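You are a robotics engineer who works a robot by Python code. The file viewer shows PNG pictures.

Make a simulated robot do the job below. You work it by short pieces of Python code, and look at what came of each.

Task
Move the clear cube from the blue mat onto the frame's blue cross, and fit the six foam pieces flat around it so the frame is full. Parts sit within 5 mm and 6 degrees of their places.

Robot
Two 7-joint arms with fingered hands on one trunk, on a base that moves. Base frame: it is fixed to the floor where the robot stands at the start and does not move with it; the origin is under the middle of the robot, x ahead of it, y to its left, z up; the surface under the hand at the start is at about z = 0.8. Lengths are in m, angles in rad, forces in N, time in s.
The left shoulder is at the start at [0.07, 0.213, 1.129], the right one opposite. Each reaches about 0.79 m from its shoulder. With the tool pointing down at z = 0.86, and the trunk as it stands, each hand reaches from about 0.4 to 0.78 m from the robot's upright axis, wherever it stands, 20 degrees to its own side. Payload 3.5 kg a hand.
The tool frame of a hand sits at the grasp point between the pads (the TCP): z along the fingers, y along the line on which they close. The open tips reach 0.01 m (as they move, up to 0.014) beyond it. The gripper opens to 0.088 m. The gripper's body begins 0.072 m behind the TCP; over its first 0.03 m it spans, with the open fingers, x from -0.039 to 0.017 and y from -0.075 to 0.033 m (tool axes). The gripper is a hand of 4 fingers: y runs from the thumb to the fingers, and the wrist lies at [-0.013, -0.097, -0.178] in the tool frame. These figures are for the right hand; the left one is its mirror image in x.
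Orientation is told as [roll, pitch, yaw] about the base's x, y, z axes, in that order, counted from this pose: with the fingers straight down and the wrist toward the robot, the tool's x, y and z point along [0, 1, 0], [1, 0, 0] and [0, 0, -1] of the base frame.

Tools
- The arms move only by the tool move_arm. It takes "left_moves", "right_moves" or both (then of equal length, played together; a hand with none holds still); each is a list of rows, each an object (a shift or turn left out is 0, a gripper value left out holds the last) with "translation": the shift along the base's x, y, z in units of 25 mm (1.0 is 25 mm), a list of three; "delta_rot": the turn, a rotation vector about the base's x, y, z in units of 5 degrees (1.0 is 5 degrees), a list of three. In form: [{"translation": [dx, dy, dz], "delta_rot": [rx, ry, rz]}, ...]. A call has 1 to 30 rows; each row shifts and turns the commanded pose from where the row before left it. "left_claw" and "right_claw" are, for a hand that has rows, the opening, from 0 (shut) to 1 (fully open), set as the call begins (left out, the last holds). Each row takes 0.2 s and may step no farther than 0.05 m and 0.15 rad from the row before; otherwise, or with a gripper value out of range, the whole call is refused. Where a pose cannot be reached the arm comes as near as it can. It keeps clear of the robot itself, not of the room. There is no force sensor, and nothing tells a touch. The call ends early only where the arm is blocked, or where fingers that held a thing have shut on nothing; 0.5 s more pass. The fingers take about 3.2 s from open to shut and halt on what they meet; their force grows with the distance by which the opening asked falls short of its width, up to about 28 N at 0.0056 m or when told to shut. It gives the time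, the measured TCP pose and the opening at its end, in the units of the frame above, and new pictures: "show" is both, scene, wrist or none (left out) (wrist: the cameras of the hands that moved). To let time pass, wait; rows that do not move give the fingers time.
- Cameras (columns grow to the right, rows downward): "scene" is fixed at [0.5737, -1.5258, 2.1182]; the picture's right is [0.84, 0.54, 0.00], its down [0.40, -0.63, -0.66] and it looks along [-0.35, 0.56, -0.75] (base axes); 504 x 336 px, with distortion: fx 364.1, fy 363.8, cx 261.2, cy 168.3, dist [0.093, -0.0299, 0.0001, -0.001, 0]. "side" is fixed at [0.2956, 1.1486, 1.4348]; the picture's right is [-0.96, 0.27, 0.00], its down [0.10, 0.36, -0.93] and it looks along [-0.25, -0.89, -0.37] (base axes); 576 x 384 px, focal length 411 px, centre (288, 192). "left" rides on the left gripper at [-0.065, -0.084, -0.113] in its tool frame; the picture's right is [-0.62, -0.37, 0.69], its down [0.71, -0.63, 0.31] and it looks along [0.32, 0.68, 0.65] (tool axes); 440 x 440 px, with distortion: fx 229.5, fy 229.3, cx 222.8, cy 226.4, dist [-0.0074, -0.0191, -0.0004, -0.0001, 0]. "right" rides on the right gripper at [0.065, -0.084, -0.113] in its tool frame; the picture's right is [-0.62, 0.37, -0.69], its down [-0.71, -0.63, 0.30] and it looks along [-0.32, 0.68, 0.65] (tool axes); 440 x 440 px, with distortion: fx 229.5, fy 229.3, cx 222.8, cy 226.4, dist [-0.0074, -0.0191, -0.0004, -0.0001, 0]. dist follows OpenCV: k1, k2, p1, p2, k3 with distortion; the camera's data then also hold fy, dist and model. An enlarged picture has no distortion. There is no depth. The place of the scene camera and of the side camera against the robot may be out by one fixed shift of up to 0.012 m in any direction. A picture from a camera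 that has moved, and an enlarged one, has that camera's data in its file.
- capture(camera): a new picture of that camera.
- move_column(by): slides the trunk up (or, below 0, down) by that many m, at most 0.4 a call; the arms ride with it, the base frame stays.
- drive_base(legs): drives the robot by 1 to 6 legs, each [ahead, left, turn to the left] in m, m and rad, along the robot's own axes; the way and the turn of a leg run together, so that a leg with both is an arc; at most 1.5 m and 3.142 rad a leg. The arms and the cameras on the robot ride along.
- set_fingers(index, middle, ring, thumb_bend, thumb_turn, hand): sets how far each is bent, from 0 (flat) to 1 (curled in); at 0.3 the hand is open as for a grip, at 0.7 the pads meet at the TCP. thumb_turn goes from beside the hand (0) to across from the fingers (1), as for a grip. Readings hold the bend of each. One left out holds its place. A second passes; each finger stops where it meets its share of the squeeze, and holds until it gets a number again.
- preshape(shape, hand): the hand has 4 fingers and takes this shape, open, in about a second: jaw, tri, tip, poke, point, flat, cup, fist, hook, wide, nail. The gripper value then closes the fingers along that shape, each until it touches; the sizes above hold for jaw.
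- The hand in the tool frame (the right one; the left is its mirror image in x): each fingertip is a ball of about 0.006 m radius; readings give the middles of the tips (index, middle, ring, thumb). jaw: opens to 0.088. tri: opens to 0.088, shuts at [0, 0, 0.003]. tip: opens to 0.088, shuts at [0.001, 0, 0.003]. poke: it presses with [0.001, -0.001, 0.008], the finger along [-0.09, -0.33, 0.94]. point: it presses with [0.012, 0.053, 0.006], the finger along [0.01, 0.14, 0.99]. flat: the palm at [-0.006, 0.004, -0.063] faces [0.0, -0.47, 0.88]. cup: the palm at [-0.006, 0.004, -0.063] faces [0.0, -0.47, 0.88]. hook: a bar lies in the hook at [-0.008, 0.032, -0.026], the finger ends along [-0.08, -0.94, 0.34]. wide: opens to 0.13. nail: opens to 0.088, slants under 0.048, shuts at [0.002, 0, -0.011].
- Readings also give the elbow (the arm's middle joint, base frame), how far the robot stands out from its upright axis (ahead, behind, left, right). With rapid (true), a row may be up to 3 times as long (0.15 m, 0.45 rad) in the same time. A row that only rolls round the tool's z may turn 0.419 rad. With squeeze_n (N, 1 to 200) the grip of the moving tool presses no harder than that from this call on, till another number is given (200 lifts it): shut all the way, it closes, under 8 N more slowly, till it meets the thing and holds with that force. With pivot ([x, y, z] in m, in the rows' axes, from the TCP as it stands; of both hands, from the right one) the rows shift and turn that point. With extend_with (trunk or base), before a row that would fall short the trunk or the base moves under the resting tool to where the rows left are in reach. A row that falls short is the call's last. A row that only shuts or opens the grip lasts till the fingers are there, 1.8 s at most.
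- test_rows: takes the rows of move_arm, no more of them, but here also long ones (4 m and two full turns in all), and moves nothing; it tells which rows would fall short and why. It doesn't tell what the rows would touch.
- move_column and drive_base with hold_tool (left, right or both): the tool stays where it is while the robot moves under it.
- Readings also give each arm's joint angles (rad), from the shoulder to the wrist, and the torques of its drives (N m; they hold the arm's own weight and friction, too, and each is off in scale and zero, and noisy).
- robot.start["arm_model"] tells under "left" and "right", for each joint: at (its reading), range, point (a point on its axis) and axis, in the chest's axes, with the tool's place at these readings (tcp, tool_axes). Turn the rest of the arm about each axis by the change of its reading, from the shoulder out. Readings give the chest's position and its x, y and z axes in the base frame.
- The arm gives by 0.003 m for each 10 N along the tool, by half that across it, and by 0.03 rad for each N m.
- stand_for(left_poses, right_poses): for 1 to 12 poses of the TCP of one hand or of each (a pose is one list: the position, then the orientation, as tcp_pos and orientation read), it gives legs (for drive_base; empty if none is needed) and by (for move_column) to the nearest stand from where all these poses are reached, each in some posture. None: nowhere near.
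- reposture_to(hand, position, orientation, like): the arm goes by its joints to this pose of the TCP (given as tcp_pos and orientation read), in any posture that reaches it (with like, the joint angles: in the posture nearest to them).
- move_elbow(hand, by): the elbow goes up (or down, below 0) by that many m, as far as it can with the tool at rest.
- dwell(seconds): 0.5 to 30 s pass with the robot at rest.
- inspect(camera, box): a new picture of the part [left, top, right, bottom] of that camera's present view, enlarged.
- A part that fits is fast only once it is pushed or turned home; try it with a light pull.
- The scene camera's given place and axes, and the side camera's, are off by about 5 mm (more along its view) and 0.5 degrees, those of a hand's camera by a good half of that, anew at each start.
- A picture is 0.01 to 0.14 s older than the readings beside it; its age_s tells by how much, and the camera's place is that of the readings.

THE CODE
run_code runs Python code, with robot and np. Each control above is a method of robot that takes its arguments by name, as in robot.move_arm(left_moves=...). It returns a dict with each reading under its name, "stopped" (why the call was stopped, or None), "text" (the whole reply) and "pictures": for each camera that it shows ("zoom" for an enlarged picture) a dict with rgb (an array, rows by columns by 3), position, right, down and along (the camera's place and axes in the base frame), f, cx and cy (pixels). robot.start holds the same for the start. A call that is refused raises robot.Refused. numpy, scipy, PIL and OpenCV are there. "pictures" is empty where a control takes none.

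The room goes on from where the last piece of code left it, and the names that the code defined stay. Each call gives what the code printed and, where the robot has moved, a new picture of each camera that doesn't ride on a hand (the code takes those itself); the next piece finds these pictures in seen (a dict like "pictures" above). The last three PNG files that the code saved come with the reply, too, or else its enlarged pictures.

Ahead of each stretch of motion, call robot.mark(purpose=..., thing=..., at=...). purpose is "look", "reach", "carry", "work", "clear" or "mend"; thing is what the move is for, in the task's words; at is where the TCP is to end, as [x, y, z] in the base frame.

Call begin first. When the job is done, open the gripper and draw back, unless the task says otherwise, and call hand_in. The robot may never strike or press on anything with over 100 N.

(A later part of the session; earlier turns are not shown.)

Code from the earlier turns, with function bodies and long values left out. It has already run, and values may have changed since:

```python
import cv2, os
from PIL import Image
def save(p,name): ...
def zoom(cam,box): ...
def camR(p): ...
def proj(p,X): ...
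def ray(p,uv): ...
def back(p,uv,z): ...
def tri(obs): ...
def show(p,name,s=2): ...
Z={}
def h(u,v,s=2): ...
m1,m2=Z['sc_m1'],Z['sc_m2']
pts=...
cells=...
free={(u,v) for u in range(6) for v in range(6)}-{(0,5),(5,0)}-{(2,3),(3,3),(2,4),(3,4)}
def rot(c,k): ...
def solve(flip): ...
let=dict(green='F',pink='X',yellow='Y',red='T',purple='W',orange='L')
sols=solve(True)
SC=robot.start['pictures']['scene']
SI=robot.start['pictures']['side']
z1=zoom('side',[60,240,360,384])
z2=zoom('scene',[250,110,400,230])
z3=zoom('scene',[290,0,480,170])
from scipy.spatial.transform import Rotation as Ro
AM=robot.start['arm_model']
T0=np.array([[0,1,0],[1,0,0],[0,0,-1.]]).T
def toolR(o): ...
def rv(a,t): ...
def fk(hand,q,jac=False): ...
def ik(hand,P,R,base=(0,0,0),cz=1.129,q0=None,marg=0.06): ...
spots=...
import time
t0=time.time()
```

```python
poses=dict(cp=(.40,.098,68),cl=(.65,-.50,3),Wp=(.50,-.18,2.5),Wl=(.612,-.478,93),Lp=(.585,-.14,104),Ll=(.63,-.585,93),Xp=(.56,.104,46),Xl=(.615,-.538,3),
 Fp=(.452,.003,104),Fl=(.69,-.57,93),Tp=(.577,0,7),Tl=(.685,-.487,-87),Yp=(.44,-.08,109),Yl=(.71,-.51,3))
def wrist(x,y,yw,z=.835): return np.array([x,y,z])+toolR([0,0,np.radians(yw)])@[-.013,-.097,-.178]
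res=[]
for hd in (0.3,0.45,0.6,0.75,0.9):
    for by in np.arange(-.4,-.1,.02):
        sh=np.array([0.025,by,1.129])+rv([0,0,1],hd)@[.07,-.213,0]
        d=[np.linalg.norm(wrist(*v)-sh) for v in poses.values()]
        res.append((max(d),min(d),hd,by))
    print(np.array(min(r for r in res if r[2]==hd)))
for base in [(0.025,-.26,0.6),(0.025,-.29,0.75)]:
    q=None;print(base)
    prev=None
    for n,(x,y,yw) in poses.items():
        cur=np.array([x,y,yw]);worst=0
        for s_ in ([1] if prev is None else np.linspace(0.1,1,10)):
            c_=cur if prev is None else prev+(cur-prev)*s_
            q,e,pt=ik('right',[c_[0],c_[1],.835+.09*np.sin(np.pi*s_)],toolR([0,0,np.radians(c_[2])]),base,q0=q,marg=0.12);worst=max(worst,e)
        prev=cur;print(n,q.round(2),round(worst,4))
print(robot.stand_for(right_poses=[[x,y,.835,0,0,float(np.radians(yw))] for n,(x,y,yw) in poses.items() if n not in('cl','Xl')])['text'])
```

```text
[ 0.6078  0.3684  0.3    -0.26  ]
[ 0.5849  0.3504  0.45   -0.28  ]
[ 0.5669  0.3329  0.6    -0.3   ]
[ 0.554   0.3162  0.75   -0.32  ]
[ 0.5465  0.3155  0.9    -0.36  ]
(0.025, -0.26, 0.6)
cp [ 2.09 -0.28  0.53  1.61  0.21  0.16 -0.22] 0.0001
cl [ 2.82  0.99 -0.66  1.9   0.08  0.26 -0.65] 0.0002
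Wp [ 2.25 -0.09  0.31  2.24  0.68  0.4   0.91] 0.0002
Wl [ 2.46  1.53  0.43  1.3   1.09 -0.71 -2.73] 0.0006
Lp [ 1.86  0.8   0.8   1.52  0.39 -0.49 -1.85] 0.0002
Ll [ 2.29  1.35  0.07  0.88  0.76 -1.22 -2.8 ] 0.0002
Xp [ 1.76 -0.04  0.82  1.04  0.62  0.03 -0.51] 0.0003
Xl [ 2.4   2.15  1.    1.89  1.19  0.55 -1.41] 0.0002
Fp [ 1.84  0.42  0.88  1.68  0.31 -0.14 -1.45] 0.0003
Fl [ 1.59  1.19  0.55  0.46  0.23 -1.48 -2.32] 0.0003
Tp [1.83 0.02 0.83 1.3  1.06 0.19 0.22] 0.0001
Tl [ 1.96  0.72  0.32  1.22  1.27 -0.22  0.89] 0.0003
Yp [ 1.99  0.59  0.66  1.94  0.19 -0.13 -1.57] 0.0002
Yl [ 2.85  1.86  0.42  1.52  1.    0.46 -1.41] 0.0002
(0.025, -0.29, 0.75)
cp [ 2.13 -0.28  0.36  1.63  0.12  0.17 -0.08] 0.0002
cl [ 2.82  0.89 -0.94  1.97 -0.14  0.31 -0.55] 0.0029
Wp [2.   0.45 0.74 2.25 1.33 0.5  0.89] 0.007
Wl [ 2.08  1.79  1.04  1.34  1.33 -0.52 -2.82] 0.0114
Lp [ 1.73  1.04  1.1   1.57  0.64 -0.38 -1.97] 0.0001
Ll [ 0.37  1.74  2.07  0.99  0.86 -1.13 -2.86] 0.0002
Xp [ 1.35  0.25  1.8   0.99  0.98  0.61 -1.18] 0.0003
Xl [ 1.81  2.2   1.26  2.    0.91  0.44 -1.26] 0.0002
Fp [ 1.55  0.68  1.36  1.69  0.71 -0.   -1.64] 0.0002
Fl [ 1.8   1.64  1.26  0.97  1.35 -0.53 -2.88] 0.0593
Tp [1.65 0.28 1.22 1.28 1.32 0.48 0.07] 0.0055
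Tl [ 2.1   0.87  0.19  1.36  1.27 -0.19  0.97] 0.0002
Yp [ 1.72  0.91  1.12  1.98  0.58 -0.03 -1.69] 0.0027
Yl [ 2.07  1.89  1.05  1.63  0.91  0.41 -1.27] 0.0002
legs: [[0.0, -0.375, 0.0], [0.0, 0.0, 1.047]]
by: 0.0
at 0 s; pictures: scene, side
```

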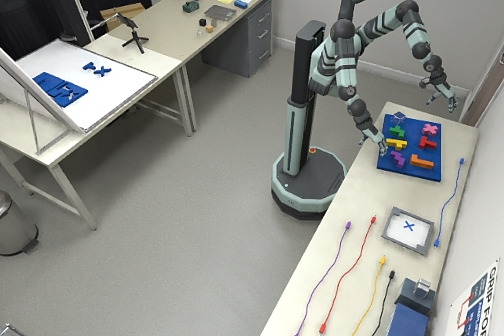

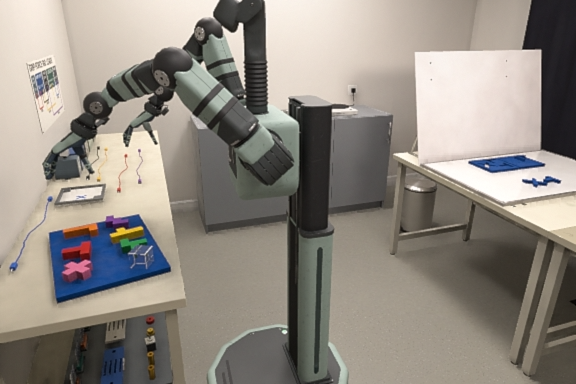

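```python
poses=dict(st=(.56,-.028,0),cp=(.40,.098,-22),cl=(.65,-.50,3),Xp=(.56,.104,-44),Xl=(.615,-.538,-87),Wp=(.51,-.19,-87),Wl=(.624,-.465,3),Lp=(.605,-.137,-76),Ll=(.65,-.583,-87),
 Fp=(.452,.003,-76),Fl=(.69,-.57,-87),Tp=(.577,0,7),Tl=(.685,-.487,-87),Yp=(.465,-.083,109),Yl=(.70,-.533,3))
def wrist(x,y,yw,z=.835): return np.array([x,y,z])+toolR([0,0,np.radians(yw)])@[.013,-.097,-.178]
res=[]
for hd in (-0.3,-0.45,-0.6,-0.75):
    for by in np.arange(-.6,-.2,.02):
        sh=np.array([0.025,by,1.129])+rv([0,0,1],hd)@[.07,.213,0]
        d=[np.linalg.norm(wrist(*v)-sh) for v in poses.values()]
        res.append((max(d),min(d),hd,by))
    print(np.array(min(r for r in res if r[2]==hd)))
for base in [(0.03,-.46,-0.35),(0.03,-.44,-0.45),(0.03,-.41,-0.6)]:
    q=None;print(base)
    prev=None
    for n,(x,y,yw) in poses.items():
        cur=np.array([x,y,yw]);worst=0
        for s_ in ([1] if prev is None else np.linspace(0.1,1,10)):
            c_=cur if prev is None else prev+(cur-prev)*s_
            q,e,pt=ik('left',[c_[0],c_[1],.835+.09*np.sin(np.pi*s_)],toolR([0,0,np.radians(c_[2])]),base,q0=q,marg=0.12);worst=max(worst,e)
        prev=cur;print(n,q.round(2),round(worst,4))
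print(robot.stand_for(left_poses=[[x,y,.835,0,0,float(np.radians(yw))] for n,(x,y,yw) in poses.items() if n not in('cl','Xl','st')])['text'])
```

```text
[ 0.5887  0.3628 -0.3    -0.46  ]
[ 0.5709  0.34   -0.45   -0.44  ]
[ 0.5495  0.3158 -0.6    -0.4   ]
[ 0.5377  0.2964 -0.75   -0.36  ]
(0.03, -0.46, -0.35)
st [ 2.83  0.98 -0.91  1.78 -0.25  0.05 -0.87] 0.0
cp [ 2.85  1.2  -1.73  1.34 -1.2  -0.33 -1.07] 0.0002
cl [ 2.11 -0.28 -0.02  1.59  0.23  0.02  0.62] 0.0003
Xp [ 1.98  1.47  0.19  0.6  -0.06 -1.2  -1.76] 0.0003
Xl [ 1.96  0.25  0.23  1.35 -0.35 -0.44 -1.16] 0.0003
Wp [ 2.49  0.84 -0.6   1.77 -0.5  -0.66 -1.87] 0.0001
Wl [ 2.15 -0.    0.24  1.77  0.49  0.2   0.43] 0.0002
Lp [ 2.22  0.98 -0.35  1.25 -0.59 -0.84 -1.54] 0.0001
Ll [ 1.81  0.15  0.28  1.   -0.37 -0.59 -1.04] 0.0002
Fp [ 2.85  1.15 -1.19  1.36 -0.73 -0.99 -1.84] 0.0002
Fl [ 1.65  0.17  0.37  0.65 -0.35 -0.81 -1.06] 0.0003
Tp [ 2.84  1.03 -0.86  1.68 -0.13  0.03 -0.79] 0.0002
Tl [ 1.79  0.35  0.28  0.94 -0.4  -0.73 -1.18] 0.0002
Yp [ 2.33  0.57 -0.21  2.03  0.88 -0.18  1.52] 0.0003
Yl [ 1.95 -0.14  0.19  1.23  0.45 -0.12  0.37] 0.0002
(0.03, -0.44, -0.45)
st [ 2.31  2.2   1.14  1.76  1.16  0.38 -1.67] 0.0
cp [ 1.85  2.4   1.48  1.39  1.25 -0.29 -2.49] 0.0001
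cl [ 1.66  0.52  1.23  1.51  1.23  0.55 -0.09] 0.0235
Xp [ 1.55  1.54  0.94  0.45  0.84 -1.17 -2.55] 0.0003
Xl [ 1.63  0.71  1.22  1.39  0.65 -0.31 -1.82] 0.0003
Wp [ 1.92  1.77  1.11  1.78  1.13 -0.46 -2.56] 0.0001
Wl [1.76 0.61 1.1  1.74 1.21 0.55 0.04] 0.0002
Lp [ 1.96  1.52  0.94  1.27  1.02 -0.66 -2.57] 0.0002
Ll [ 1.62  0.48  1.14  1.06  0.59 -0.46 -1.8 ] 0.0002
Fp [ 1.09  1.98  1.52  1.39  0.95 -0.9  -2.88] 0.0003
Fl [ 1.49  0.28  1.46  0.45  0.98 -0.57 -2.31] 0.0002
Tp [ 0.94  1.98  1.63  1.74  0.42  0.11 -1.17] 0.0002
Tl [ 1.33  0.57  2.    0.7   1.26 -0.19 -2.58] 0.0003
Yp [ 2.48  0.99 -0.04  2.06  1.34 -0.02  1.47] 0.0002
Yl [1.91 0.11 0.47 1.26 0.72 0.03 0.16] 0.0002
(0.03, -0.41, -0.6)
st [ 2.2   2.4   1.33  1.85  1.21  0.4  -1.67] 0.0001
cp [ 1.77  2.45  1.51  1.19  1.35 -0.41 -2.6 ] 0.0284
cl [1.8  0.6  1.01 1.62 1.18 0.48 0.09] 0.0406
Xp [ 1.61  1.75  1.07  0.48  1.12 -1.03 -2.81] 0.0003
Xl [ 1.64  0.89  1.22  1.5   0.65 -0.23 -1.78] 0.0003
Wp [ 1.9   2.    1.21  1.87  1.21 -0.4  -2.55] 0.0001
Wl [1.76 0.75 1.11 1.81 1.3  0.58 0.15] 0.0002
Lp [ 1.97  1.78  1.11  1.36  1.18 -0.51 -2.63] 0.0002
Ll [ 1.65  0.67  1.14  1.2   0.58 -0.37 -1.75] 0.0002
Fp [ 1.24  2.19  1.37  1.49  0.96 -0.86 -2.88] 0.0003
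Fl [ 1.43  0.57  1.66  0.77  1.   -0.34 -2.24] 0.0002
Tp [ 1.24  2.18  1.4   1.83  0.49  0.16 -1.23] 0.0001
Tl [ 1.28  0.83  1.94  1.01  1.14 -0.21 -2.35] 0.0002
Yp [ 2.73  1.06 -0.34  2.17  1.32 -0.    1.55] 0.0073
Yl [1.96 0.23 0.42 1.36 0.74 0.06 0.24] 0.0002
legs: [[0.0, -0.3, 0.0], [0.0, 0.0, -1.047]]
by: 0.0
at 0 s; pictures: scene, side
```

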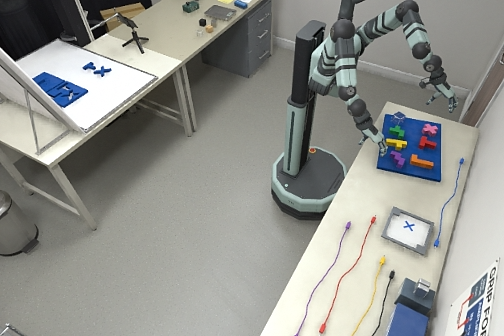

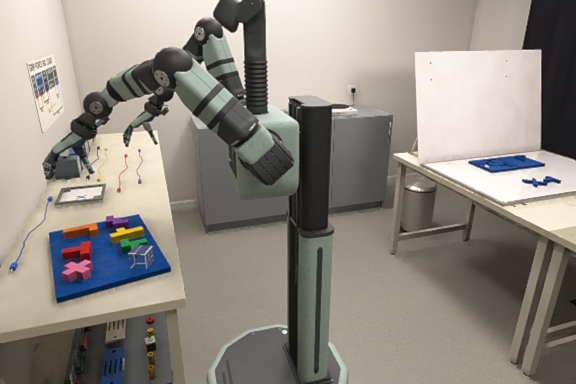

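```python
from scipy.ndimage import map_coordinates, gaussian_filter
from matplotlib.path import Path as _P
```

```text
Traceback (most recent call last):
  File "code11", line 3, in <module>
    from matplotlib.path import Path as _P
ModuleNotFoundError: No module named 'matplotlib'
at 0 s; pictures: none, as the robot has not moved
```

```python
Z['si_m2']=zoom('side',[44,212,140,276])
Z['si_m3']=zoom('side',[44,244,140,308])
Z['si_m4']=zoom('side',[80,230,176,294])
Z['l_m1']=zoom('left',[330,150,440,260])
Z['l_m2']=zoom('left',[260,260,390,390])
Z['l_m3']=zoom('left',[310,310,440,440])
Z['r_m1']=zoom('right',[0,60,140,200])
Z['sc_lh']=zoom('scene',[400,66,484,122])
Z['si_lh']=zoom('side',[25,122,121,186])
Z['l_h']=zoom('left',[110,180,310,380])
show(Z['sc_lh'],'a.png');show(Z['si_lh'],'b.png');show(Z['l_h'],'c.png')
```

```text
at 0 s; pictures: a.png, b.png, c.png
```

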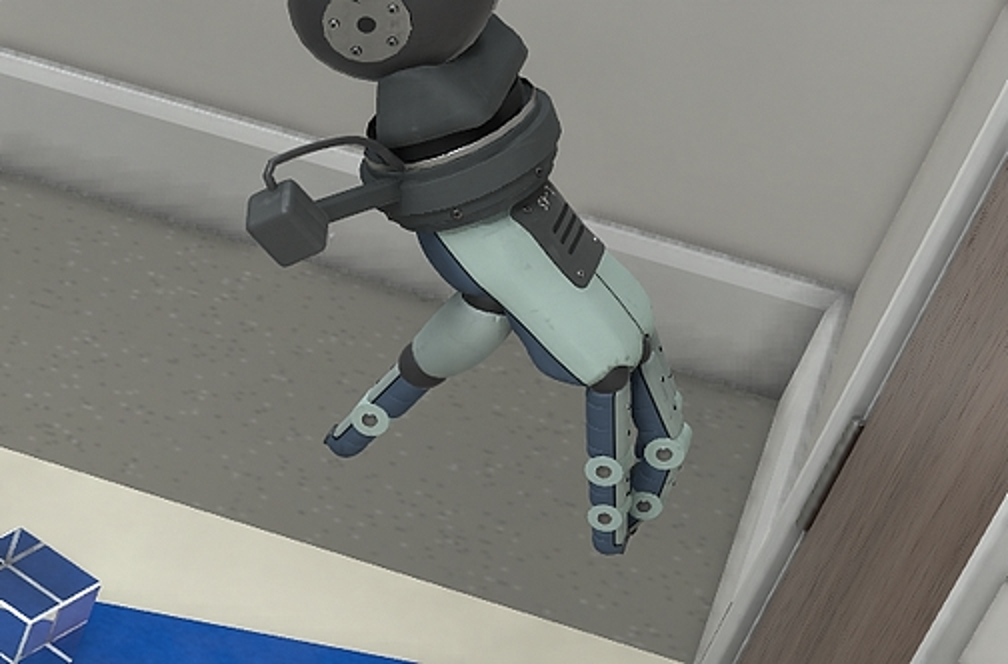

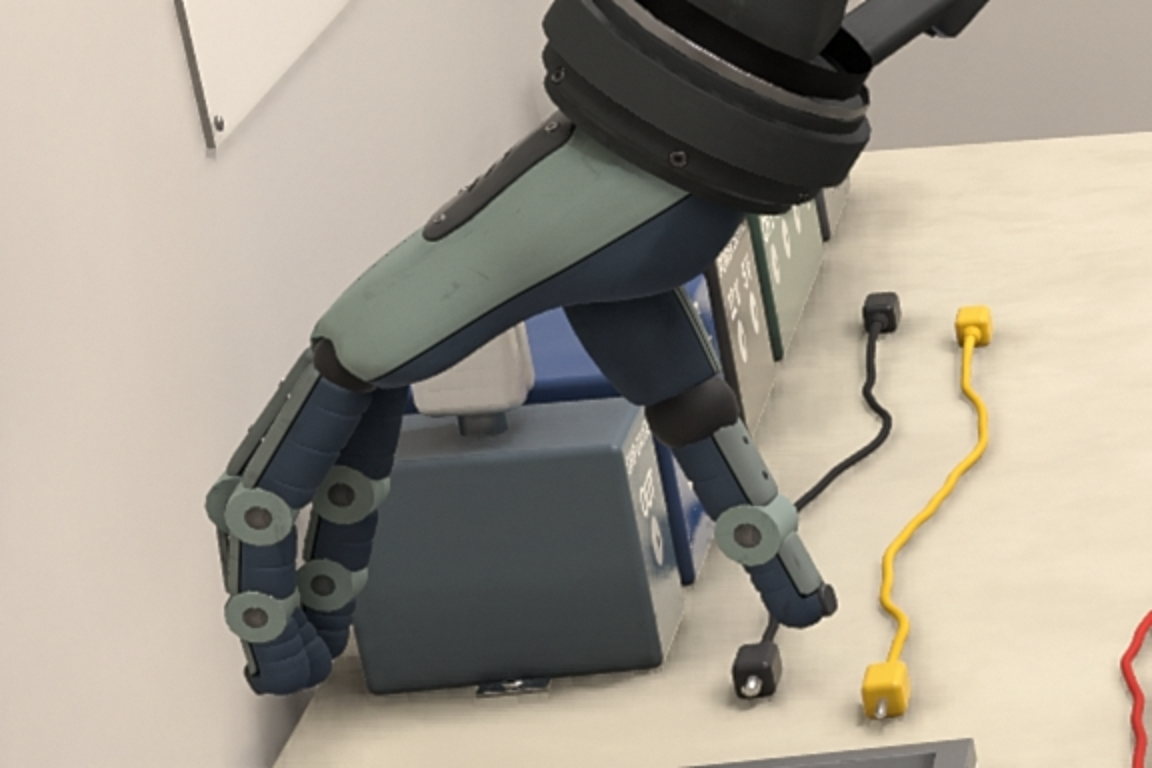

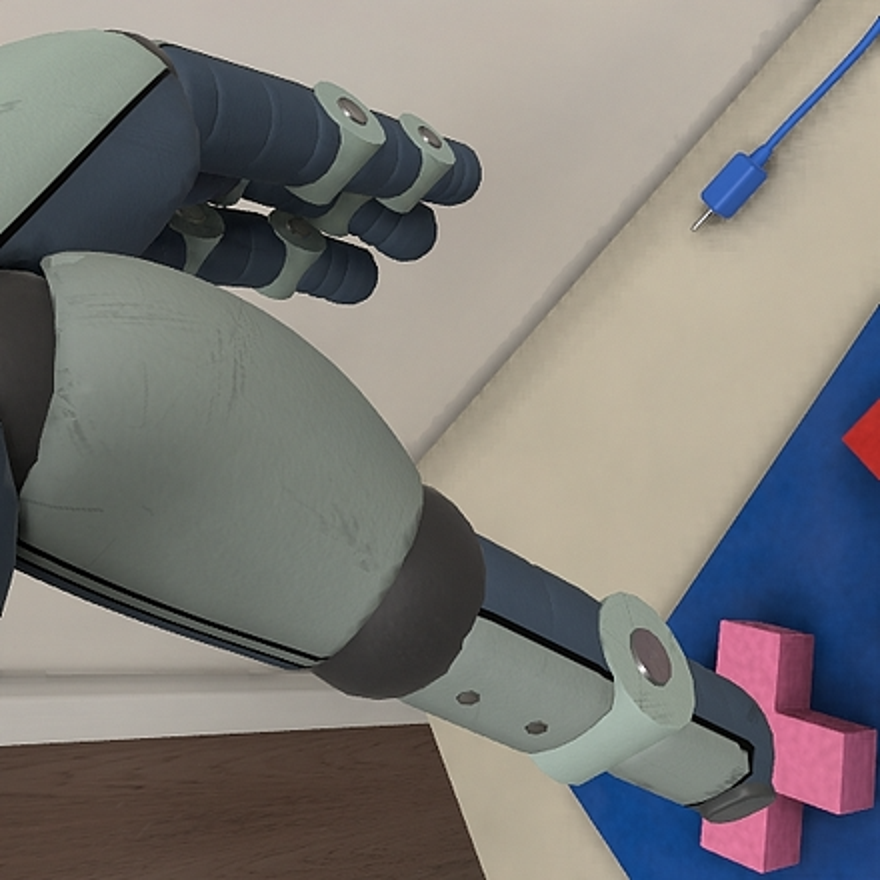

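```python
from scipy.ndimage import map_coordinates, gaussian_filter
def h(u,v,s=2): return ((u+.5)/s,(v+.5)/s)
G={};PR={}
def par(n,v,s): G[n]=float(v);PR[n]=(float(v),s)
AX=['x','y','z','rx','ry','yaw']
def newpose(k,v,s=(.02,.02,.02,.1,.1,.2)):
    for a_,vv,ss in zip(AX,v,s): par(k+'.'+a_,vv,ss)
def getv(k): return np.array([G[k+'.'+a_] for a_ in AX])
PARENT={}
def pose(k):
    v=getv(k);R=Ro.from_rotvec([v[3],v[4],0]).as_matrix()@rv([0,0,1],v[5]);t=v[:3]
    if k in PARENT:
        Rp,tp=pose(PARENT[k]);return Rp@R,Rp@t+tp
    return R,t
for n,v,s in [('P',.024,.001),('g',.0006,.001),('H',.024,.004),('C',.045,.002),('fi',.0727,.002),('fo',.0837,.002),('fb',.049,.002),('wh',.008,.003),('bt',.01,.004),('xu',0,.003),('xv',.024,.003),('xl',.0185,.003),('xw',.003,.001),('ma',.13,.02),('mb',.19,.02),('mt',.02,.005)]: par(n,v,s)
def outline(c):
    S=set(c);E={}
    for x,y in c:
        if (x,y-1) not in S:E[(x,y)]=(x+1,y)
        if (x+1,y) not in S:E[(x+1,y)]=(x+1,y+1)
        if (x,y+1) not in S:E[(x+1,y+1)]=(x,y+1)
        if (x-1,y) not in S:E[(x,y+1)]=(x,y)
    p=min(E);L=[p]
    while E[L[-1]]!=p:L.append(E[L[-1]])
    L=np.array(L,float);V=[];N=[]
    for i in range(len(L)):
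        d0=L[i]-L[i-1];d1=L[(i+1)%len(L)]-L[i]
        if (d0!=d1).any():V.append(L[i]);N.append([d0[1]+d1[1],-d0[0]-d1[0]])
    return np.array(V)-.5-np.mean(c,0),np.array(N)
OUT={n:outline(c) for n,c in cells.items()}
def prism(V,z0,z1):
    n=len(V);T=np.c_[V,np.full(n,z1)];B=np.c_[V,np.full(n,z0)]
    return np.concatenate([np.stack([T,np.roll(T,-1,0)],1),np.stack([T,B],1),np.stack([B,np.roll(B,-1,0)],1)])
SQ=np.array([[-1,-1],[1,-1],[1,1],[-1,1.]])
def poly(n):
    if n in cells: return OUT[n][0]*G['P']-OUT[n][1]*G['g']
    if n=='cube': return SQ*G['C']/2
    if n=='frame':
        i,b=G['fi'],G['fb'];return np.array([[-i,-i],[b,-i],[b,-b],[i,-b],[i,i],[-b,i],[-b,b],[-i,b]])
def edges(n):
    if n in cells: return prism(poly(n),0,G['H'])
    if n=='cube': return prism(poly(n),0,G['C'])[:8]
    if n=='mat': return prism(SQ*[G['ma'],G['mb']],-G['mt'],0)[:4]
    if n=='frame':
        l,w=G['xl'],G['xw'];X=np.array([[l,-w],[l,w],[w,w],[w,l],[-w,l],[-w,w],[-l,w],[-l,-w],[-w,-w],[-w,-l],[w,-l],[w,-w]])@rv([0,0,1],np.pi/4)[:2,:2].T+[G['xu'],G['xv']]
        return np.concatenate([prism(poly(n),0,G['wh']),prism(SQ*G['fo'],0,G['wh']),prism(X,0,0.0002)[:12]])
def boxes(n):
    if n in cells:
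        c=(np.array(cells[n])-np.mean(cells[n],0))*G['P'];r=G['P']/2-G['g'];B=[]
        for i in range(5):
            for j in range(i):
                if np.linalg.norm(c[i]-c[j])<G['P']*1.1:B.append([[*(np.minimum(c[i],c[j])-r),0],[*(np.maximum(c[i],c[j])+r),G['H']]])
        return np.array(B)
    if n=='cube': r=G['C']/2;return np.array([[[-r,-r,0],[r,r,2*r]]])
    if n=='mat': return np.zeros((0,2,3))
    i,b,o,w=G['fi'],G['fb'],G['fo'],G['wh']
    return np.array([[[-o,-o,0],[o,-i,w]],[[-o,i,0],[o,o,w]],[[-o,-o,0],[-i,o,w]],[[i,-o,0],[o,o,w]],[[b,-o,0],[o,-b,w]],[[-o,b,0],[-b,o,w]]])
for c_,s,sr in [('scene',.012,.012),('side',.012,.012),('left',.003,.006),('right',.003,.006)]: newpose('cam_'+c_,[0]*6,[s]*3+[sr]*3)
def cam(p):
    v=getv('cam_'+p['cam'])
    if p.get('shot'): v=v+getv(p['shot'])
    if 'R0' not in p:
        U,_,Vt=np.linalg.svd(camR(p));p['R0']=U@Vt
    return Ro.from_rotvec(v[3:]).as_matrix()@p['R0'],p['position']+p['R0'].T@v[:3]
def cproj(p,X):
    R,t=cam(p);c=(np.atleast_2d(X)-t)@R.T;z=np.maximum(c[:,2],1e-3)
    return np.stack([p['f']*c[:,0]/z+p['cx'],p['f']*c[:,1]/z+p['cy']],1)
def cback(p,uv,z):
    R,t=cam(p);uv=np.atleast_2d(uv);d=np.c_[(uv[:,0]-p['cx'])/p['f'],(uv[:,1]-p['cy'])/p['f'],np.ones(len(uv))]@R
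    return t+d*((z-t[2])/d[:,2])[:,None]
def wedges(n,k):
    R,t=pose(k);return edges(n)@R.T+t
def visible(p,X):
    _,tc=cam(p);vis=np.ones(len(X),bool)
    for n,k in p['objs'].items():
        R,t=pose(k);o=(X-t)@R;d=(tc-t)@R-o;d[abs(d)<1e-9]=1e-9
        for lo,hi in boxes(n):
            a=(lo+1.5e-4-o)/d;b=(hi-1.5e-4-o)/d
            t0=np.minimum(a,b).max(1);t1=np.maximum(a,b).min(1);vis&=~((t1>t0)&(t1>0))
    return vis
def samples(p,n,step=6,endpx=4):
    E=wedges(n,p['objs'][n]);A=cproj(p,E[:,0]);B=cproj(p,E[:,1]);ei=[];tt=[]
    for i in range(len(E)):
        L=np.linalg.norm(B[i]-A[i])
        if L<2*endpx+1 or L>4000:continue
        m=max(1,int((L-2*endpx)/step));ei+=[i]*m;tt+=list((endpx+(np.arange(m)+.5)*(L-2*endpx)/m)/L)
    if not ei: return np.zeros(0,int),np.zeros(0),np.zeros((0,2)),np.zeros((0,2))
    ei=np.array(ei);tt=np.array(tt);X=E[ei,0]+(E[ei,1]-E[ei,0])*tt[:,None];uv=cproj(p,X);T=(B-A)[ei];T/=np.linalg.norm(T,axis=1,keepdims=True)
    H_,W_=p['rgb'].shape[:2];ok=visible(p,X)&(uv[:,0]>4)&(uv[:,0]<W_-4)&(uv[:,1]>4)&(uv[:,1]<H_-4)
    if 'mask' in p: ok[ok]&=~p['mask'][uv[ok,1].astype(int),uv[ok,0].astype(int)]
    return ei[ok],tt[ok],uv[ok],T[ok]
def measure(p,rad,names=None):
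    if 'sm' not in p:p['sm']=gaussian_filter(p['rgb'].astype(np.float32),(0.7,0.7,0))
    p['obs']={}
    for n in p['objs']:
        if names and n not in names:continue
        ei,tt,uv,T=samples(p,n)
        if len(ei)==0:continue
        N=np.c_[-T[:,1],T[:,0]]
        wd=1
        if n=='cube':
            wd=int(max(3,round(2*0.0013*p['f']/np.linalg.norm(pose(p['objs'][n])[1]-cam(p)[1]))))
        s=np.arange(-round(2*rad)-wd-1,round(2*rad)+wd+2)*.5
        Q=uv[:,None,None,:]+N[:,None,None,:]*s[None,:,None,None]+T[:,None,None,:]*np.arange(-2,3)[None,None,:,None]-.5
        pr=np.stack([map_coordinates(p['sm'][...,c],[Q[...,1],Q[...,0]],order=1,mode='nearest').mean(2) for c in range(3)],-1)
        if n=='cube':
            y=gaussian_filter(pr[...,0],(0,wd/3));g=y[:,wd:-wd]-np.maximum(y[:,2*wd:],y[:,:-2*wd]);th=15
        else: g=np.linalg.norm(pr[:,2:]-pr[:,:-2],axis=2);th=5
        s=s[wd:-wd]
        pk=(g[:,1:-1]>=g[:,2:])&(g[:,1:-1]>=g[:,:-2]);sc=np.where(pk,np.sqrt(np.maximum(g[:,1:-1],0))*np.exp(-.5*(s[1:-1]/rad)**2),0)
        j=sc.argmax(1)+1;r=np.arange(len(j));g0,g1,g2=g[r,j-1],g[r,j],g[r,j+1]
        off=s[j]+.25*(g0-g2)/np.minimum(g0-2*g1+g2,-1e-6);ok=(sc.max(1)>0)&(g1>th)
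        if ok.any():p['obs'][n]=(ei[ok],tt[ok],(uv+N*off[:,None])[ok],N[ok])
def resid(p):
    out=[np.zeros(0)]
    for n,(ei,tt,m,N) in p.get('obs',{}).items():
        E=wedges(n,p['objs'][n]);X=E[ei,0]+(E[ei,1]-E[ei,0])*tt[:,None];out.append(((cproj(p,X)-m)*N).sum(1))
    e=np.concatenate(out);out=[np.zeros(0)]
    for X,uv,sg in p.get('pts',[]):
        if isinstance(X,tuple): X=wedges(X[0],p['objs'][X[0]])[X[1],X[2] if len(X)>2 else 0]
        out.append((cproj(p,X)[0]-uv)/sg)
    return e,np.concatenate(out)
def deps(p):
    ks={'cam_'+p['cam'],p.get('shot')}
    for n in set(p.get('obs',{}))|{X[0] for X,_,_ in p.get('pts',[]) if isinstance(X,tuple)}:
        k=p['objs'][n]
        while k: ks.add(k);k=PARENT.get(k)
    return ks
def fit(ims,free,rads=(4,3,2,1.5),names=None,inner=2,quiet=False):
    fr=[n for n in G if (n in free or n.split('.')[0] in free) and PR[n][1]>0]
    for rad in rads:
        if rad:
            for p in ims: measure(p,rad,names)
        blocks=[]
        for p in ims:
            e,q=resid(p);r0=np.r_[e,q]
            if len(r0)==0:continue
            ks=deps(p);idx=[i for i,n in enumerate(fr) if '.' not in n or n.split('.')[0] in ks];J=np.zeros((len(r0),len(idx)))
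            for c,i in enumerate(idx):
                G[fr[i]]+=1e-6;J[:,c]=(np.concatenate(resid(p))-r0)/1e-6;G[fr[i]]-=1e-6
            blocks.append((idx,J,r0,len(e)))
        sg=np.array([PR[n][1] for n in fr]);d0=np.array([G[n]-PR[n][0] for n in fr]);dx=np.zeros(len(fr))
        for it in range(6):
            A=np.diag(1/sg**2);b=-d0/sg**2
            for idx,J,r0,ne in blocks:
                r=r0+J@dx[idx];w=np.ones(len(r));w[:ne]=1/(1+(r[:ne]/max(.5,(rad or 1)/3))**2)**2
                A[np.ix_(idx,idx)]+=J.T@(J*w[:,None]);b[idx]-=J.T@(w*r0)
            dx=np.linalg.solve(A,b)
        for n,d in zip(fr,dx):G[n]+=d
    global SD
    SD=dict(zip(fr,np.sqrt(np.diag(np.linalg.inv(A)))))
    if not quiet: print([(p['cam'],len(resid(p)[0]),round(float(np.median(abs(resid(p)[0]))),2) if len(resid(p)[0]) else None) for p in ims])
def overlay(p,name=None,s=2,extra=None):
    im=cv2.resize(p['rgb'],None,fx=s,fy=s,interpolation=cv2.INTER_CUBIC)
    for n in p['objs']:
        for u in samples(p,n,3,0.5)[2]: cv2.circle(im,(int(u[0]*s),int(u[1]*s)),1,(0,255,255),-1)
    for X in ([x for x,_,_ in p.get('pts',[]) if not isinstance(x,tuple)]+list(extra if extra is not None else [])):
        u=cproj(p,X)[0];R,t=cam(p);cv2.circle(im,(int(u[0]*s),int(u[1]*s)),int(s*p['f']*.006/((X-t)@R[2])),(255,0,0),1)
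    if name: Image.fromarray(im).save(name)
    return im
def tips(r,hand='left'): return np.array(r[hand+'_fingertips'])@toolR(r[hand+'_orientation']).T+r[hand+'_tcp_pos']
newpose('frame',[.6463,-.5207,.812,0,0,np.radians(2.8)],(.03,.03,.03,0,0,.1))
mc=np.r_[back(m2,[h(128,430),h(864,594)],.822),back(m1,[h(817,250),h(176,128)],.822)];print(mc,np.linalg.norm(np.roll(mc,-1,0)-mc,axis=1))
newpose('mat',[*mc.mean(0),0,0,np.arctan2(*(mc[1]-mc[0])[1::-1])],(.03,.03,.03,0,0,.1));par('ma',np.linalg.norm(mc[1]-mc[0])/2,.01);par('mb',np.linalg.norm(mc[2]-mc[1])/2,.01)
newpose('matz',[0,0,.822,0,0,0],(0,0,.03,0,0,0));PARENT['mat']='matz';par('mat.z',0,0)
cur=dict(frame='frame',mat='mat')
for n,yw in dict(green=13.5,pink=46,yellow=19,red=7,purple=2.5,orange=13.5,cube=-22).items():
    p,q=pts[n];Pw=back(p,[h(*x) for x in q],.846 if n!='cube' else .867);R=rv([0,0,1],np.radians(yw))[:2,:2]
    c_=Pw.mean(0)[:2]-R@poly(n).mean(0);newpose(n+'0',[*c_,0,0,0,np.radians(yw)],(.03,.03,0,0,0,.1));PARENT[n+'0']='matz';cur[n]=n+'0'
for k,p in Z.items(): p['objs']=dict(cur);p['pts']=[]
def autopts(p,n,q,sg=1.,idxs=None):
    E=wedges(n,p['objs'][n]);idxs=list(idxs if idxs is not None else range(len(poly(n)) if n!='mat' else 4));U=cproj(p,E[idxs,0])
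    for x in q: p['pts'].append(((n,idxs[int(np.linalg.norm(U-h(*x),axis=1).argmin())]),np.array(h(*x)),sg))
for n,(p,q) in pts.items(): autopts(p,n,q)
autopts(m2,'mat',[(128,430),(864,594)]);autopts(m1,'mat',[(817,250),(176,128)])
for k,L in dict(sc_frame=[(24,198,388),(25,693,606),(26,809,233),(27,341,41)],si_frame=[(24,877,247),(25,345,301),(26,256,487),(27,840,421)],r_frame=[(26,377,72),(27,134,472),(6,288,466)]).items():
    Z[k]['pts']+=[(('frame',i),np.array(h(u,v)),1.) for i,u,v in L]
def tile(ims,name,cols=2):
    H_=max(i.shape[0] for i in ims);W_=max(i.shape[1] for i in ims);rows=(len(ims)+cols-1)//cols;o=np.zeros((H_*rows,W_*cols,3),np.uint8)
    for j,i in enumerate(ims):o[j//cols*H_:j//cols*H_+i.shape[0],j%cols*W_:j%cols*W_+i.shape[1]]=i
    Image.fromarray(o).save(name)
print({n:(OUT[n][0]+np.mean(cells[n],0)+.5).round().astype(int).tolist() for n in cells})
overlay(Z['l_m2'],'a.png');overlay(Z['r_m1'],'b.png');overlay(Z['l_m1'],'c.png')
```

```text
[[ 0.4197 -0.26    0.822 ]
 [ 0.6901 -0.1889  0.822 ]
 [ 0.5886  0.1973  0.822 ]
 [ 0.3195  0.1249  0.822 ]] [0.2796 0.3993 0.2787 0.3977]
{'green': [[0, 1], [2, 1], [2, 0], [3, 0], [3, 2], [2, 2], [2, 3], [1, 3], [1, 2], [0, 2]], 'pink': [[0, 1], [1, 1], [1, 0], [2, 0], [2, 1], [3, 1], [3, 2], [2, 2], [2, 3], [1, 3], [1, 2], [0, 2]], 'yellow': [[0, 1], [2, 1], [2, 0], [3, 0], [3, 1], [4, 1], [4, 2], [0, 2]], 'red': [[0, 0], [1, 0], [1, 1], [3, 1], [3, 2], [1, 2], [1, 3], [0, 3]], 'purple': [[0, 2], [1, 2], [1, 1], [2, 1], [2, 0], [3, 0], [3, 2], [2, 2], [2, 3], [0, 3]], 'orange': [[0, 0], [4, 0], [4, 1], [1, 1], [1, 2], [0, 2]]}
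at 0 s; pictures: a.png, b.png, c.png
```

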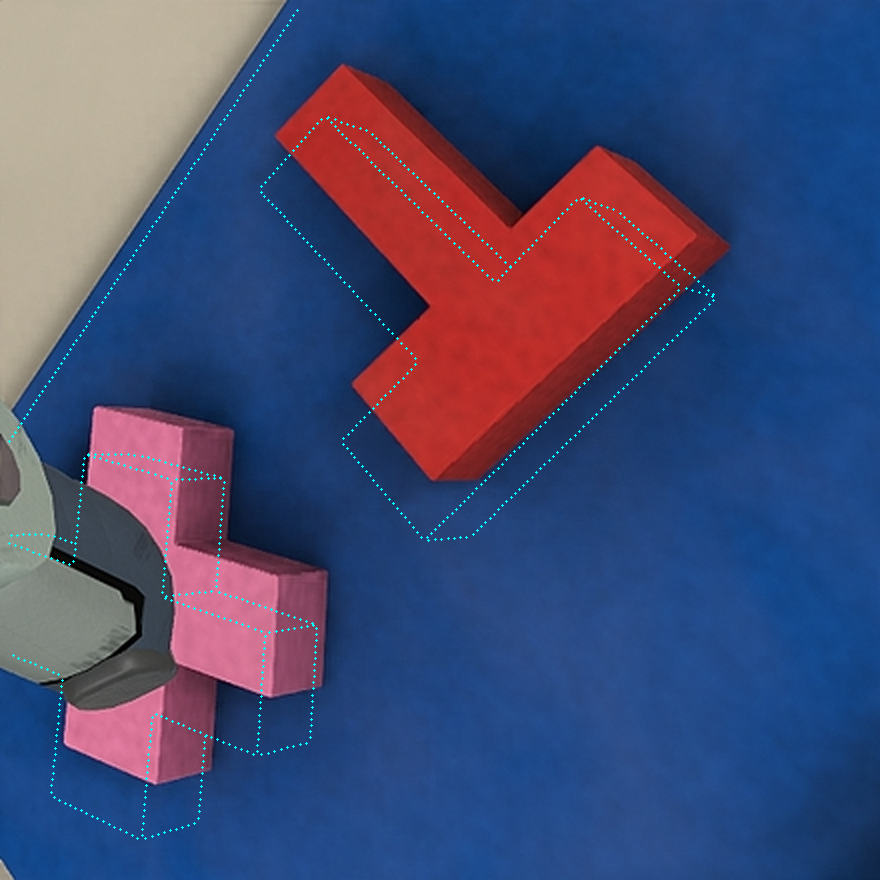

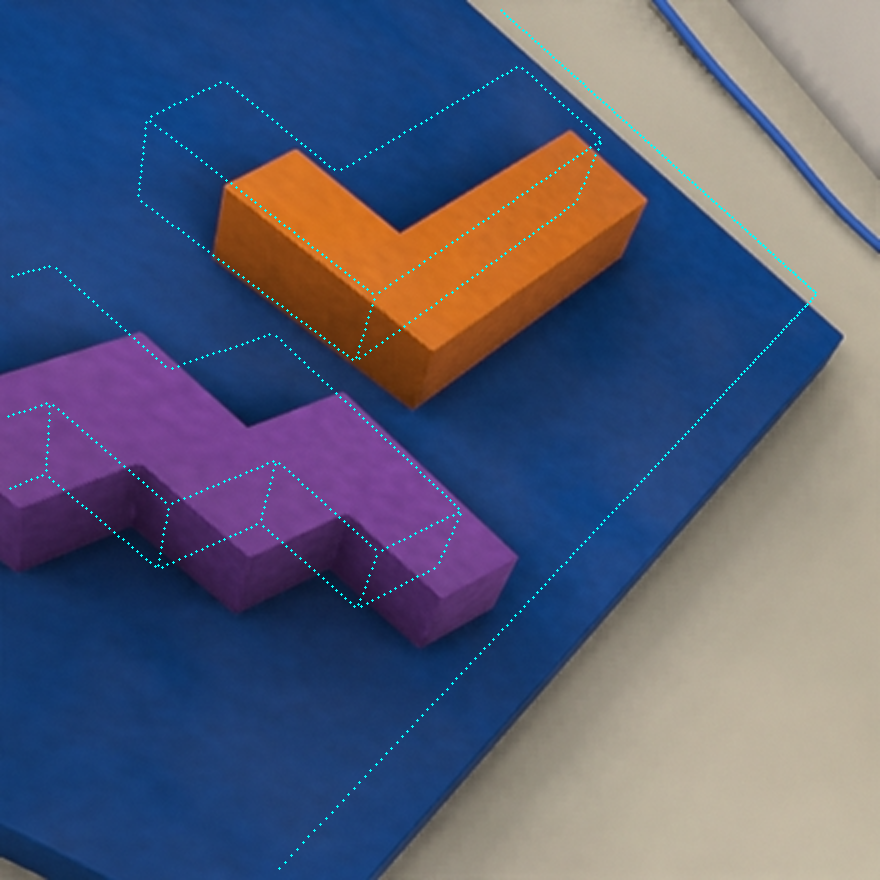

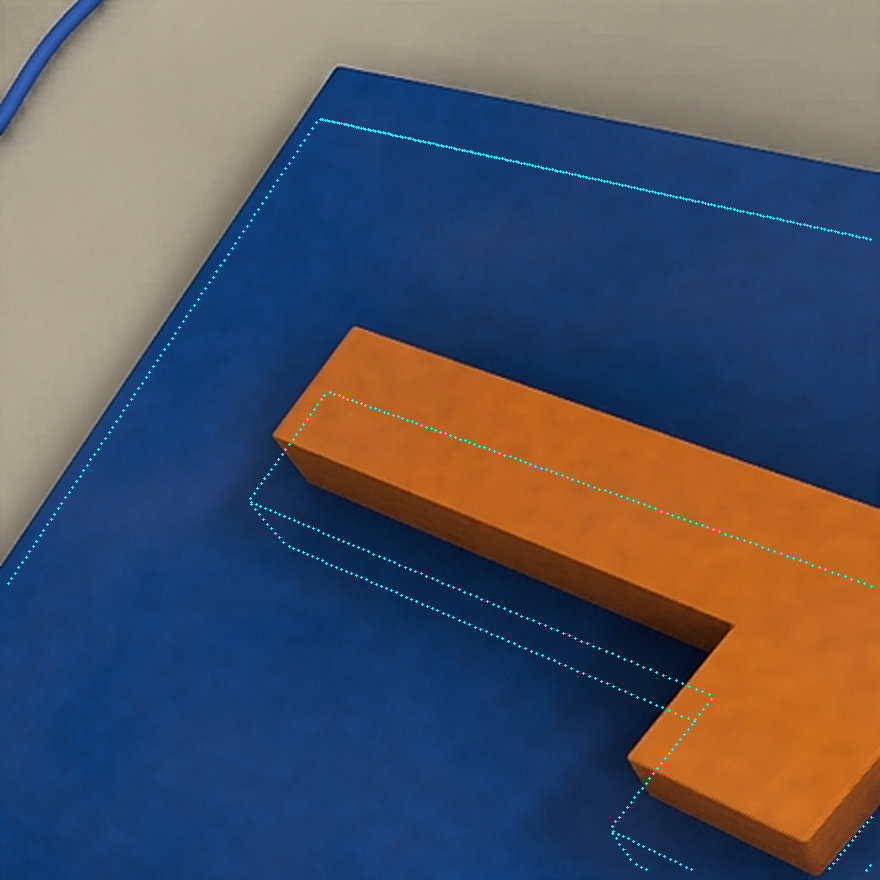

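```python
def addp(p,n,L,sg=1.): p['pts']+=[((n,i),np.array(h(u,v)),sg) for i,u,v in L]
addp(Z['l_m2'],'red',[(0,695,234),(1,598,146),(3,343,64),(4,276,135),(6,352,385),(7,436,480)])
addp(Z['l_m1'],'orange',[(1,355,326),(2,273,435),(4,628,757),(5,805,843)]);addp(Z['l_m1'],'mat',[(1,337,66)])
addp(Z['r_m1'],'orange',[(0,431,347),(1,647,201),(2,570,130),(5,225,186)]);addp(Z['r_m1'],'purple',[(4,437,599),(5,517,556)]);addp(Z['r_m1'],'mat',[(1,843,336)])
addp(Z['si_m1'],'yellow',[(7,823,252),(6,441,350),(0,795,220)]);addp(Z['si_m1'],'purple',[(5,376,98)]);addp(Z['si_m1'],'mat',[(0,767,72)]);addp(Z['si_m1'],'cube',[(3,838,557),(2,644,544),(1,737,446),(0,922,458)])
TP=tips(robot.start)
Z['l_h']['pts']=[(TP[0],np.array(h(448,173)),2),(TP[1],np.array(h(406,230)),2),(TP[2],np.array(h(347,273)),2)]
Z['sc_lh']['pts']=[(TP[3],np.array(h(345,441)),1),(TP[0],np.array(h(608,538)),1)]
Z['si_lh']['pts']=[(TP[3],np.array(h(797,598)),1.5),(TP[2],np.array(h(281,665)),1.5)]
CAMS=['cam_scene','cam_side','cam_left','cam_right'];DIM=['P','g','H','C','fi','fo','fb','wh','xu','xv','xl','xw','ma','mb']
ims=list(Z.values())
fit(ims,CAMS+list(cur.values())+['matz','ma','mb'],rads=(0,0,0),quiet=True)
print([np.abs(resid(p)[1]).max().round(1) for p in ims if p['pts']])
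fit(ims,CAMS+list(cur.values())+['matz']+DIM,rads=(5,4,3,2,1.5,1.5))
for k in CAMS+list(cur.values())+['matz']: print(k,getv(k))
print({n:round(G[n]*1000,2) for n in DIM})
print([resid(Z[k])[1].round(1) for k in ('l_h','sc_lh','si_lh')])
overlay(Z['l_h'],'a.png');overlay(Z['sc_frame'],'b.png');overlay(Z['si_m1'],'c.png')
```

```text
[np.float64(0.5), np.float64(0.9), np.float64(0.5), np.float64(1.9), np.float64(1.4), np.float64(0.8), np.float64(0.6), np.float64(1.7), np.float64(1.6), np.float64(0.9), np.float64(0.9), np.float64(1.2)]
[('scene', 399, 0.13), ('side', 448, 0.21), ('right', 312, 0.18), ('scene', 383, 0.18), ('scene', 439, 0.21), ('side', 631, 0.15), ('side', 700, 0.2), ('side', 424, 0.18), ('side', 469, 0.12), ('left', 329, 0.09), ('left', 312, 0.11), ('left', 279, 0.12), ('right', 372, 0.13), ('scene', 33, 1.14), ('side', 24, 0.27), ('left', 121, 0.12)]
cam_scene [-0.0006  0.0098 -0.0082  0.0006 -0.0015 -0.0046]
cam_side [ 0.001   0.0074  0.0123 -0.0052 -0.0031 -0.0002]
cam_left [ 0.003  -0.0018  0.007   0.0001  0.0019 -0.0008]
cam_right [ 0.0003 -0.0012 -0.0016 -0.0023 -0.0042 -0.0071]
frame [ 0.6559 -0.5347  0.8104  0.      0.      0.0425]
mat [ 0.5156 -0.0402  0.      0.      0.      0.2525]
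green0 [ 0.434  -0.0056  0.      0.      0.      0.183 ]
pink0 [0.5658 0.0932 0.     0.     0.     0.811 ]
yellow0 [ 0.4579 -0.0897  0.      0.      0.      0.3259]
red0 [ 0.5759 -0.0129  0.      0.      0.      0.0917]
purple0 [ 0.4967 -0.1861  0.      0.      0.      0.0371]
orange0 [ 0.5894 -0.1519  0.      0.      0.      0.2137]
cube0 [ 0.405   0.0838  0.      0.      0.     -0.3998]
matz [0.     0.     0.8169 0.     0.     0.    ]
{'P': np.float64(23.97), 'g': np.float64(0.54), 'H': np.float64(23.78), 'C': np.float64(45.79), 'fi': np.float64(72.69), 'fo': np.float64(83.8), 'fb': np.float64(48.72), 'wh': np.float64(8.44), 'xu': np.float64(-0.03), 'xv': np.float64(24.08), 'xl': np.float64(18.5), 'xw': np.float64(4.07), 'ma': np.float64(139.72), 'mb': np.float64(200.22)}
[array([ 0. , -0.4,  0.4, -1.4,  1.1,  1. ]), array([ 1.3, -1.1,  0.9, -0.2]), array([ 0.1, -0.1,  1. ,  1. ])]
at 0 s; pictures: a.png, b.png, c.png
```

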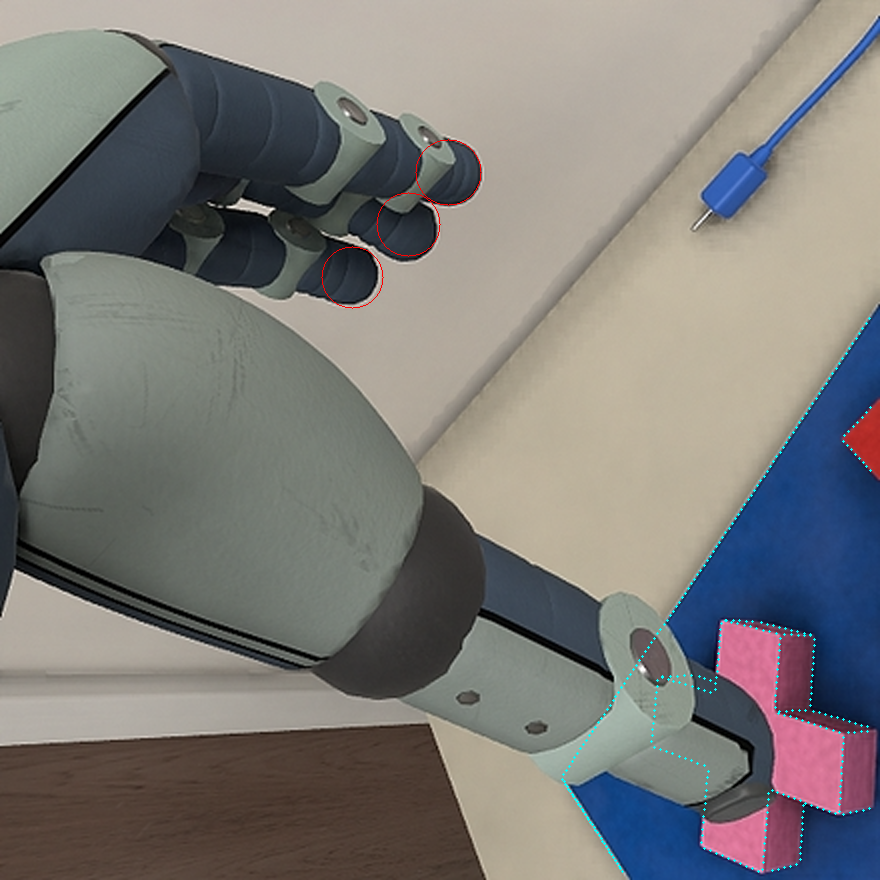

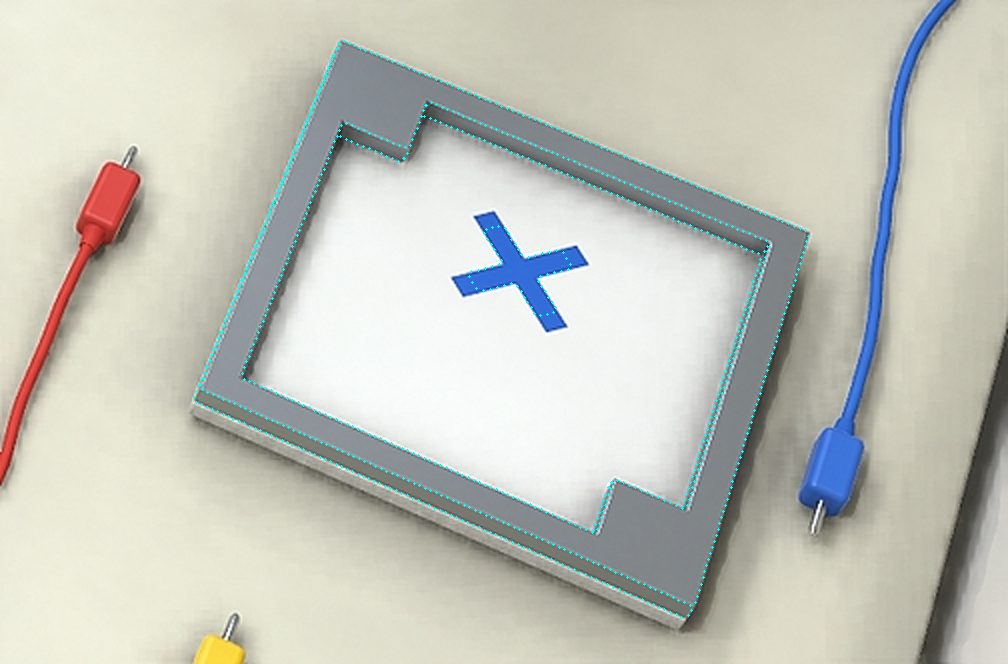

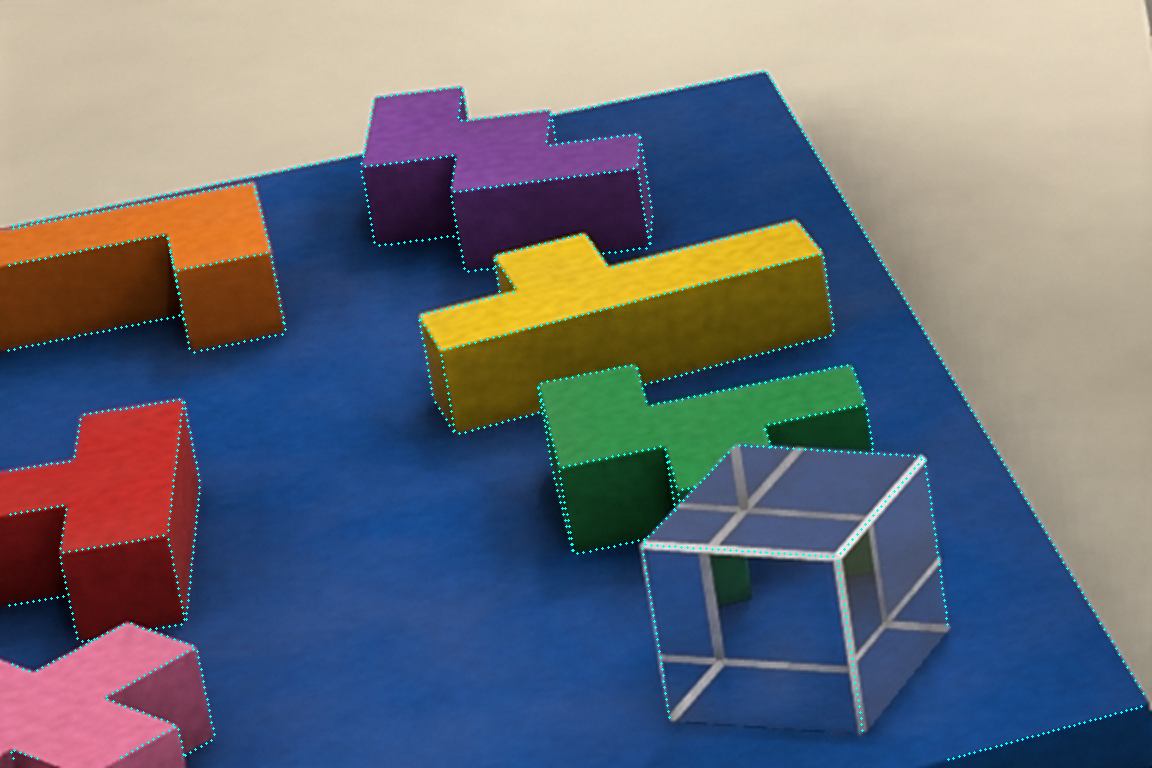

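```python
par('xl',.028,.003)
ST=robot.start
def upd(r):
    global ST
    ST=r;print('t',r['t'],'pos',r['left_tcp_pos'],'ori',np.degrees(r['left_orientation']).round(2),'w',r['left_gripper_width'],'stopped',r['stopped']);return r
def mkrows(P0,R0,P1,R1,via=(),vmax=.04,wmax=.12,nmin=2,rwin=(0,1)):
    C=np.array([P0,*via,P1],float)
    for _ in range(4):   # round the corners
        if len(C)<3:break
        Q=[C[0]]
        for i in range(len(C)-1):
            if i>0:Q.append(.75*C[i]+.25*C[i+1])
            if i<len(C)-2:Q.append(.25*C[i]+.75*C[i+1])
        C=np.array(Q+[C[-1]])
    s=np.r_[0,np.cumsum(np.linalg.norm(np.diff(C,axis=0),axis=1))+1e-9];w=Ro.from_matrix(R1@R0.T).as_rotvec()
    for n in range(nmin,31):
        v=np.minimum(1,np.minimum(np.arange(1,n+1)/2.5,np.arange(n,0,-1)/3.));u=np.r_[0,np.cumsum(v)]/v.sum()
        P=np.stack([np.interp(u*s[-1],s,C[:,i]) for i in range(3)],1);ur=np.clip((u-rwin[0])/(rwin[1]-rwin[0]),0,1)
        if np.linalg.norm(np.diff(P,axis=0),axis=1).max()<=vmax and np.diff(ur).max()*np.linalg.norm(w)<=wmax:break
    return [dict(translation=(d/.025).tolist(),delta_rot=(w*k/np.radians(5)).tolist()) for d,k in zip(np.diff(P,axis=0),np.diff(ur))]
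def here(): return np.array(ST['left_tcp_pos']),toolR(ST['left_orientation'])
def Y(yaw): return toolR([0,0,yaw])
def rows_to(P,R,**k): return mkrows(*here(),np.array(P),R,**k)
def mv(rows,claw=None,**k):
    if claw is not None:k['left_claw']=float(claw)
    return upd(robot.move_arm(left_moves=rows,**k))
cv=getv('cube0');Rg=Y(cv[5]);Pg=np.array([cv[0],cv[1],.856])-Rg[:,0]*.002
rows=rows_to(Pg,Rg,via=[Pg+[0,0,.1]]);print(len(rows),robot.test_rows(left_moves=rows)['text'])
overlay(Z['l_h'],'a.png',extra=[TP[3]])
```

```text
10 every row is in reach
left fingertips at the last pose, as now bent (base frame): [[0.446, 0.06, 0.855], [0.453, 0.072, 0.854], [0.458, 0.085, 0.857], [0.357, 0.103, 0.855]]
at 0 s; pictures: scene, side, a.png
```

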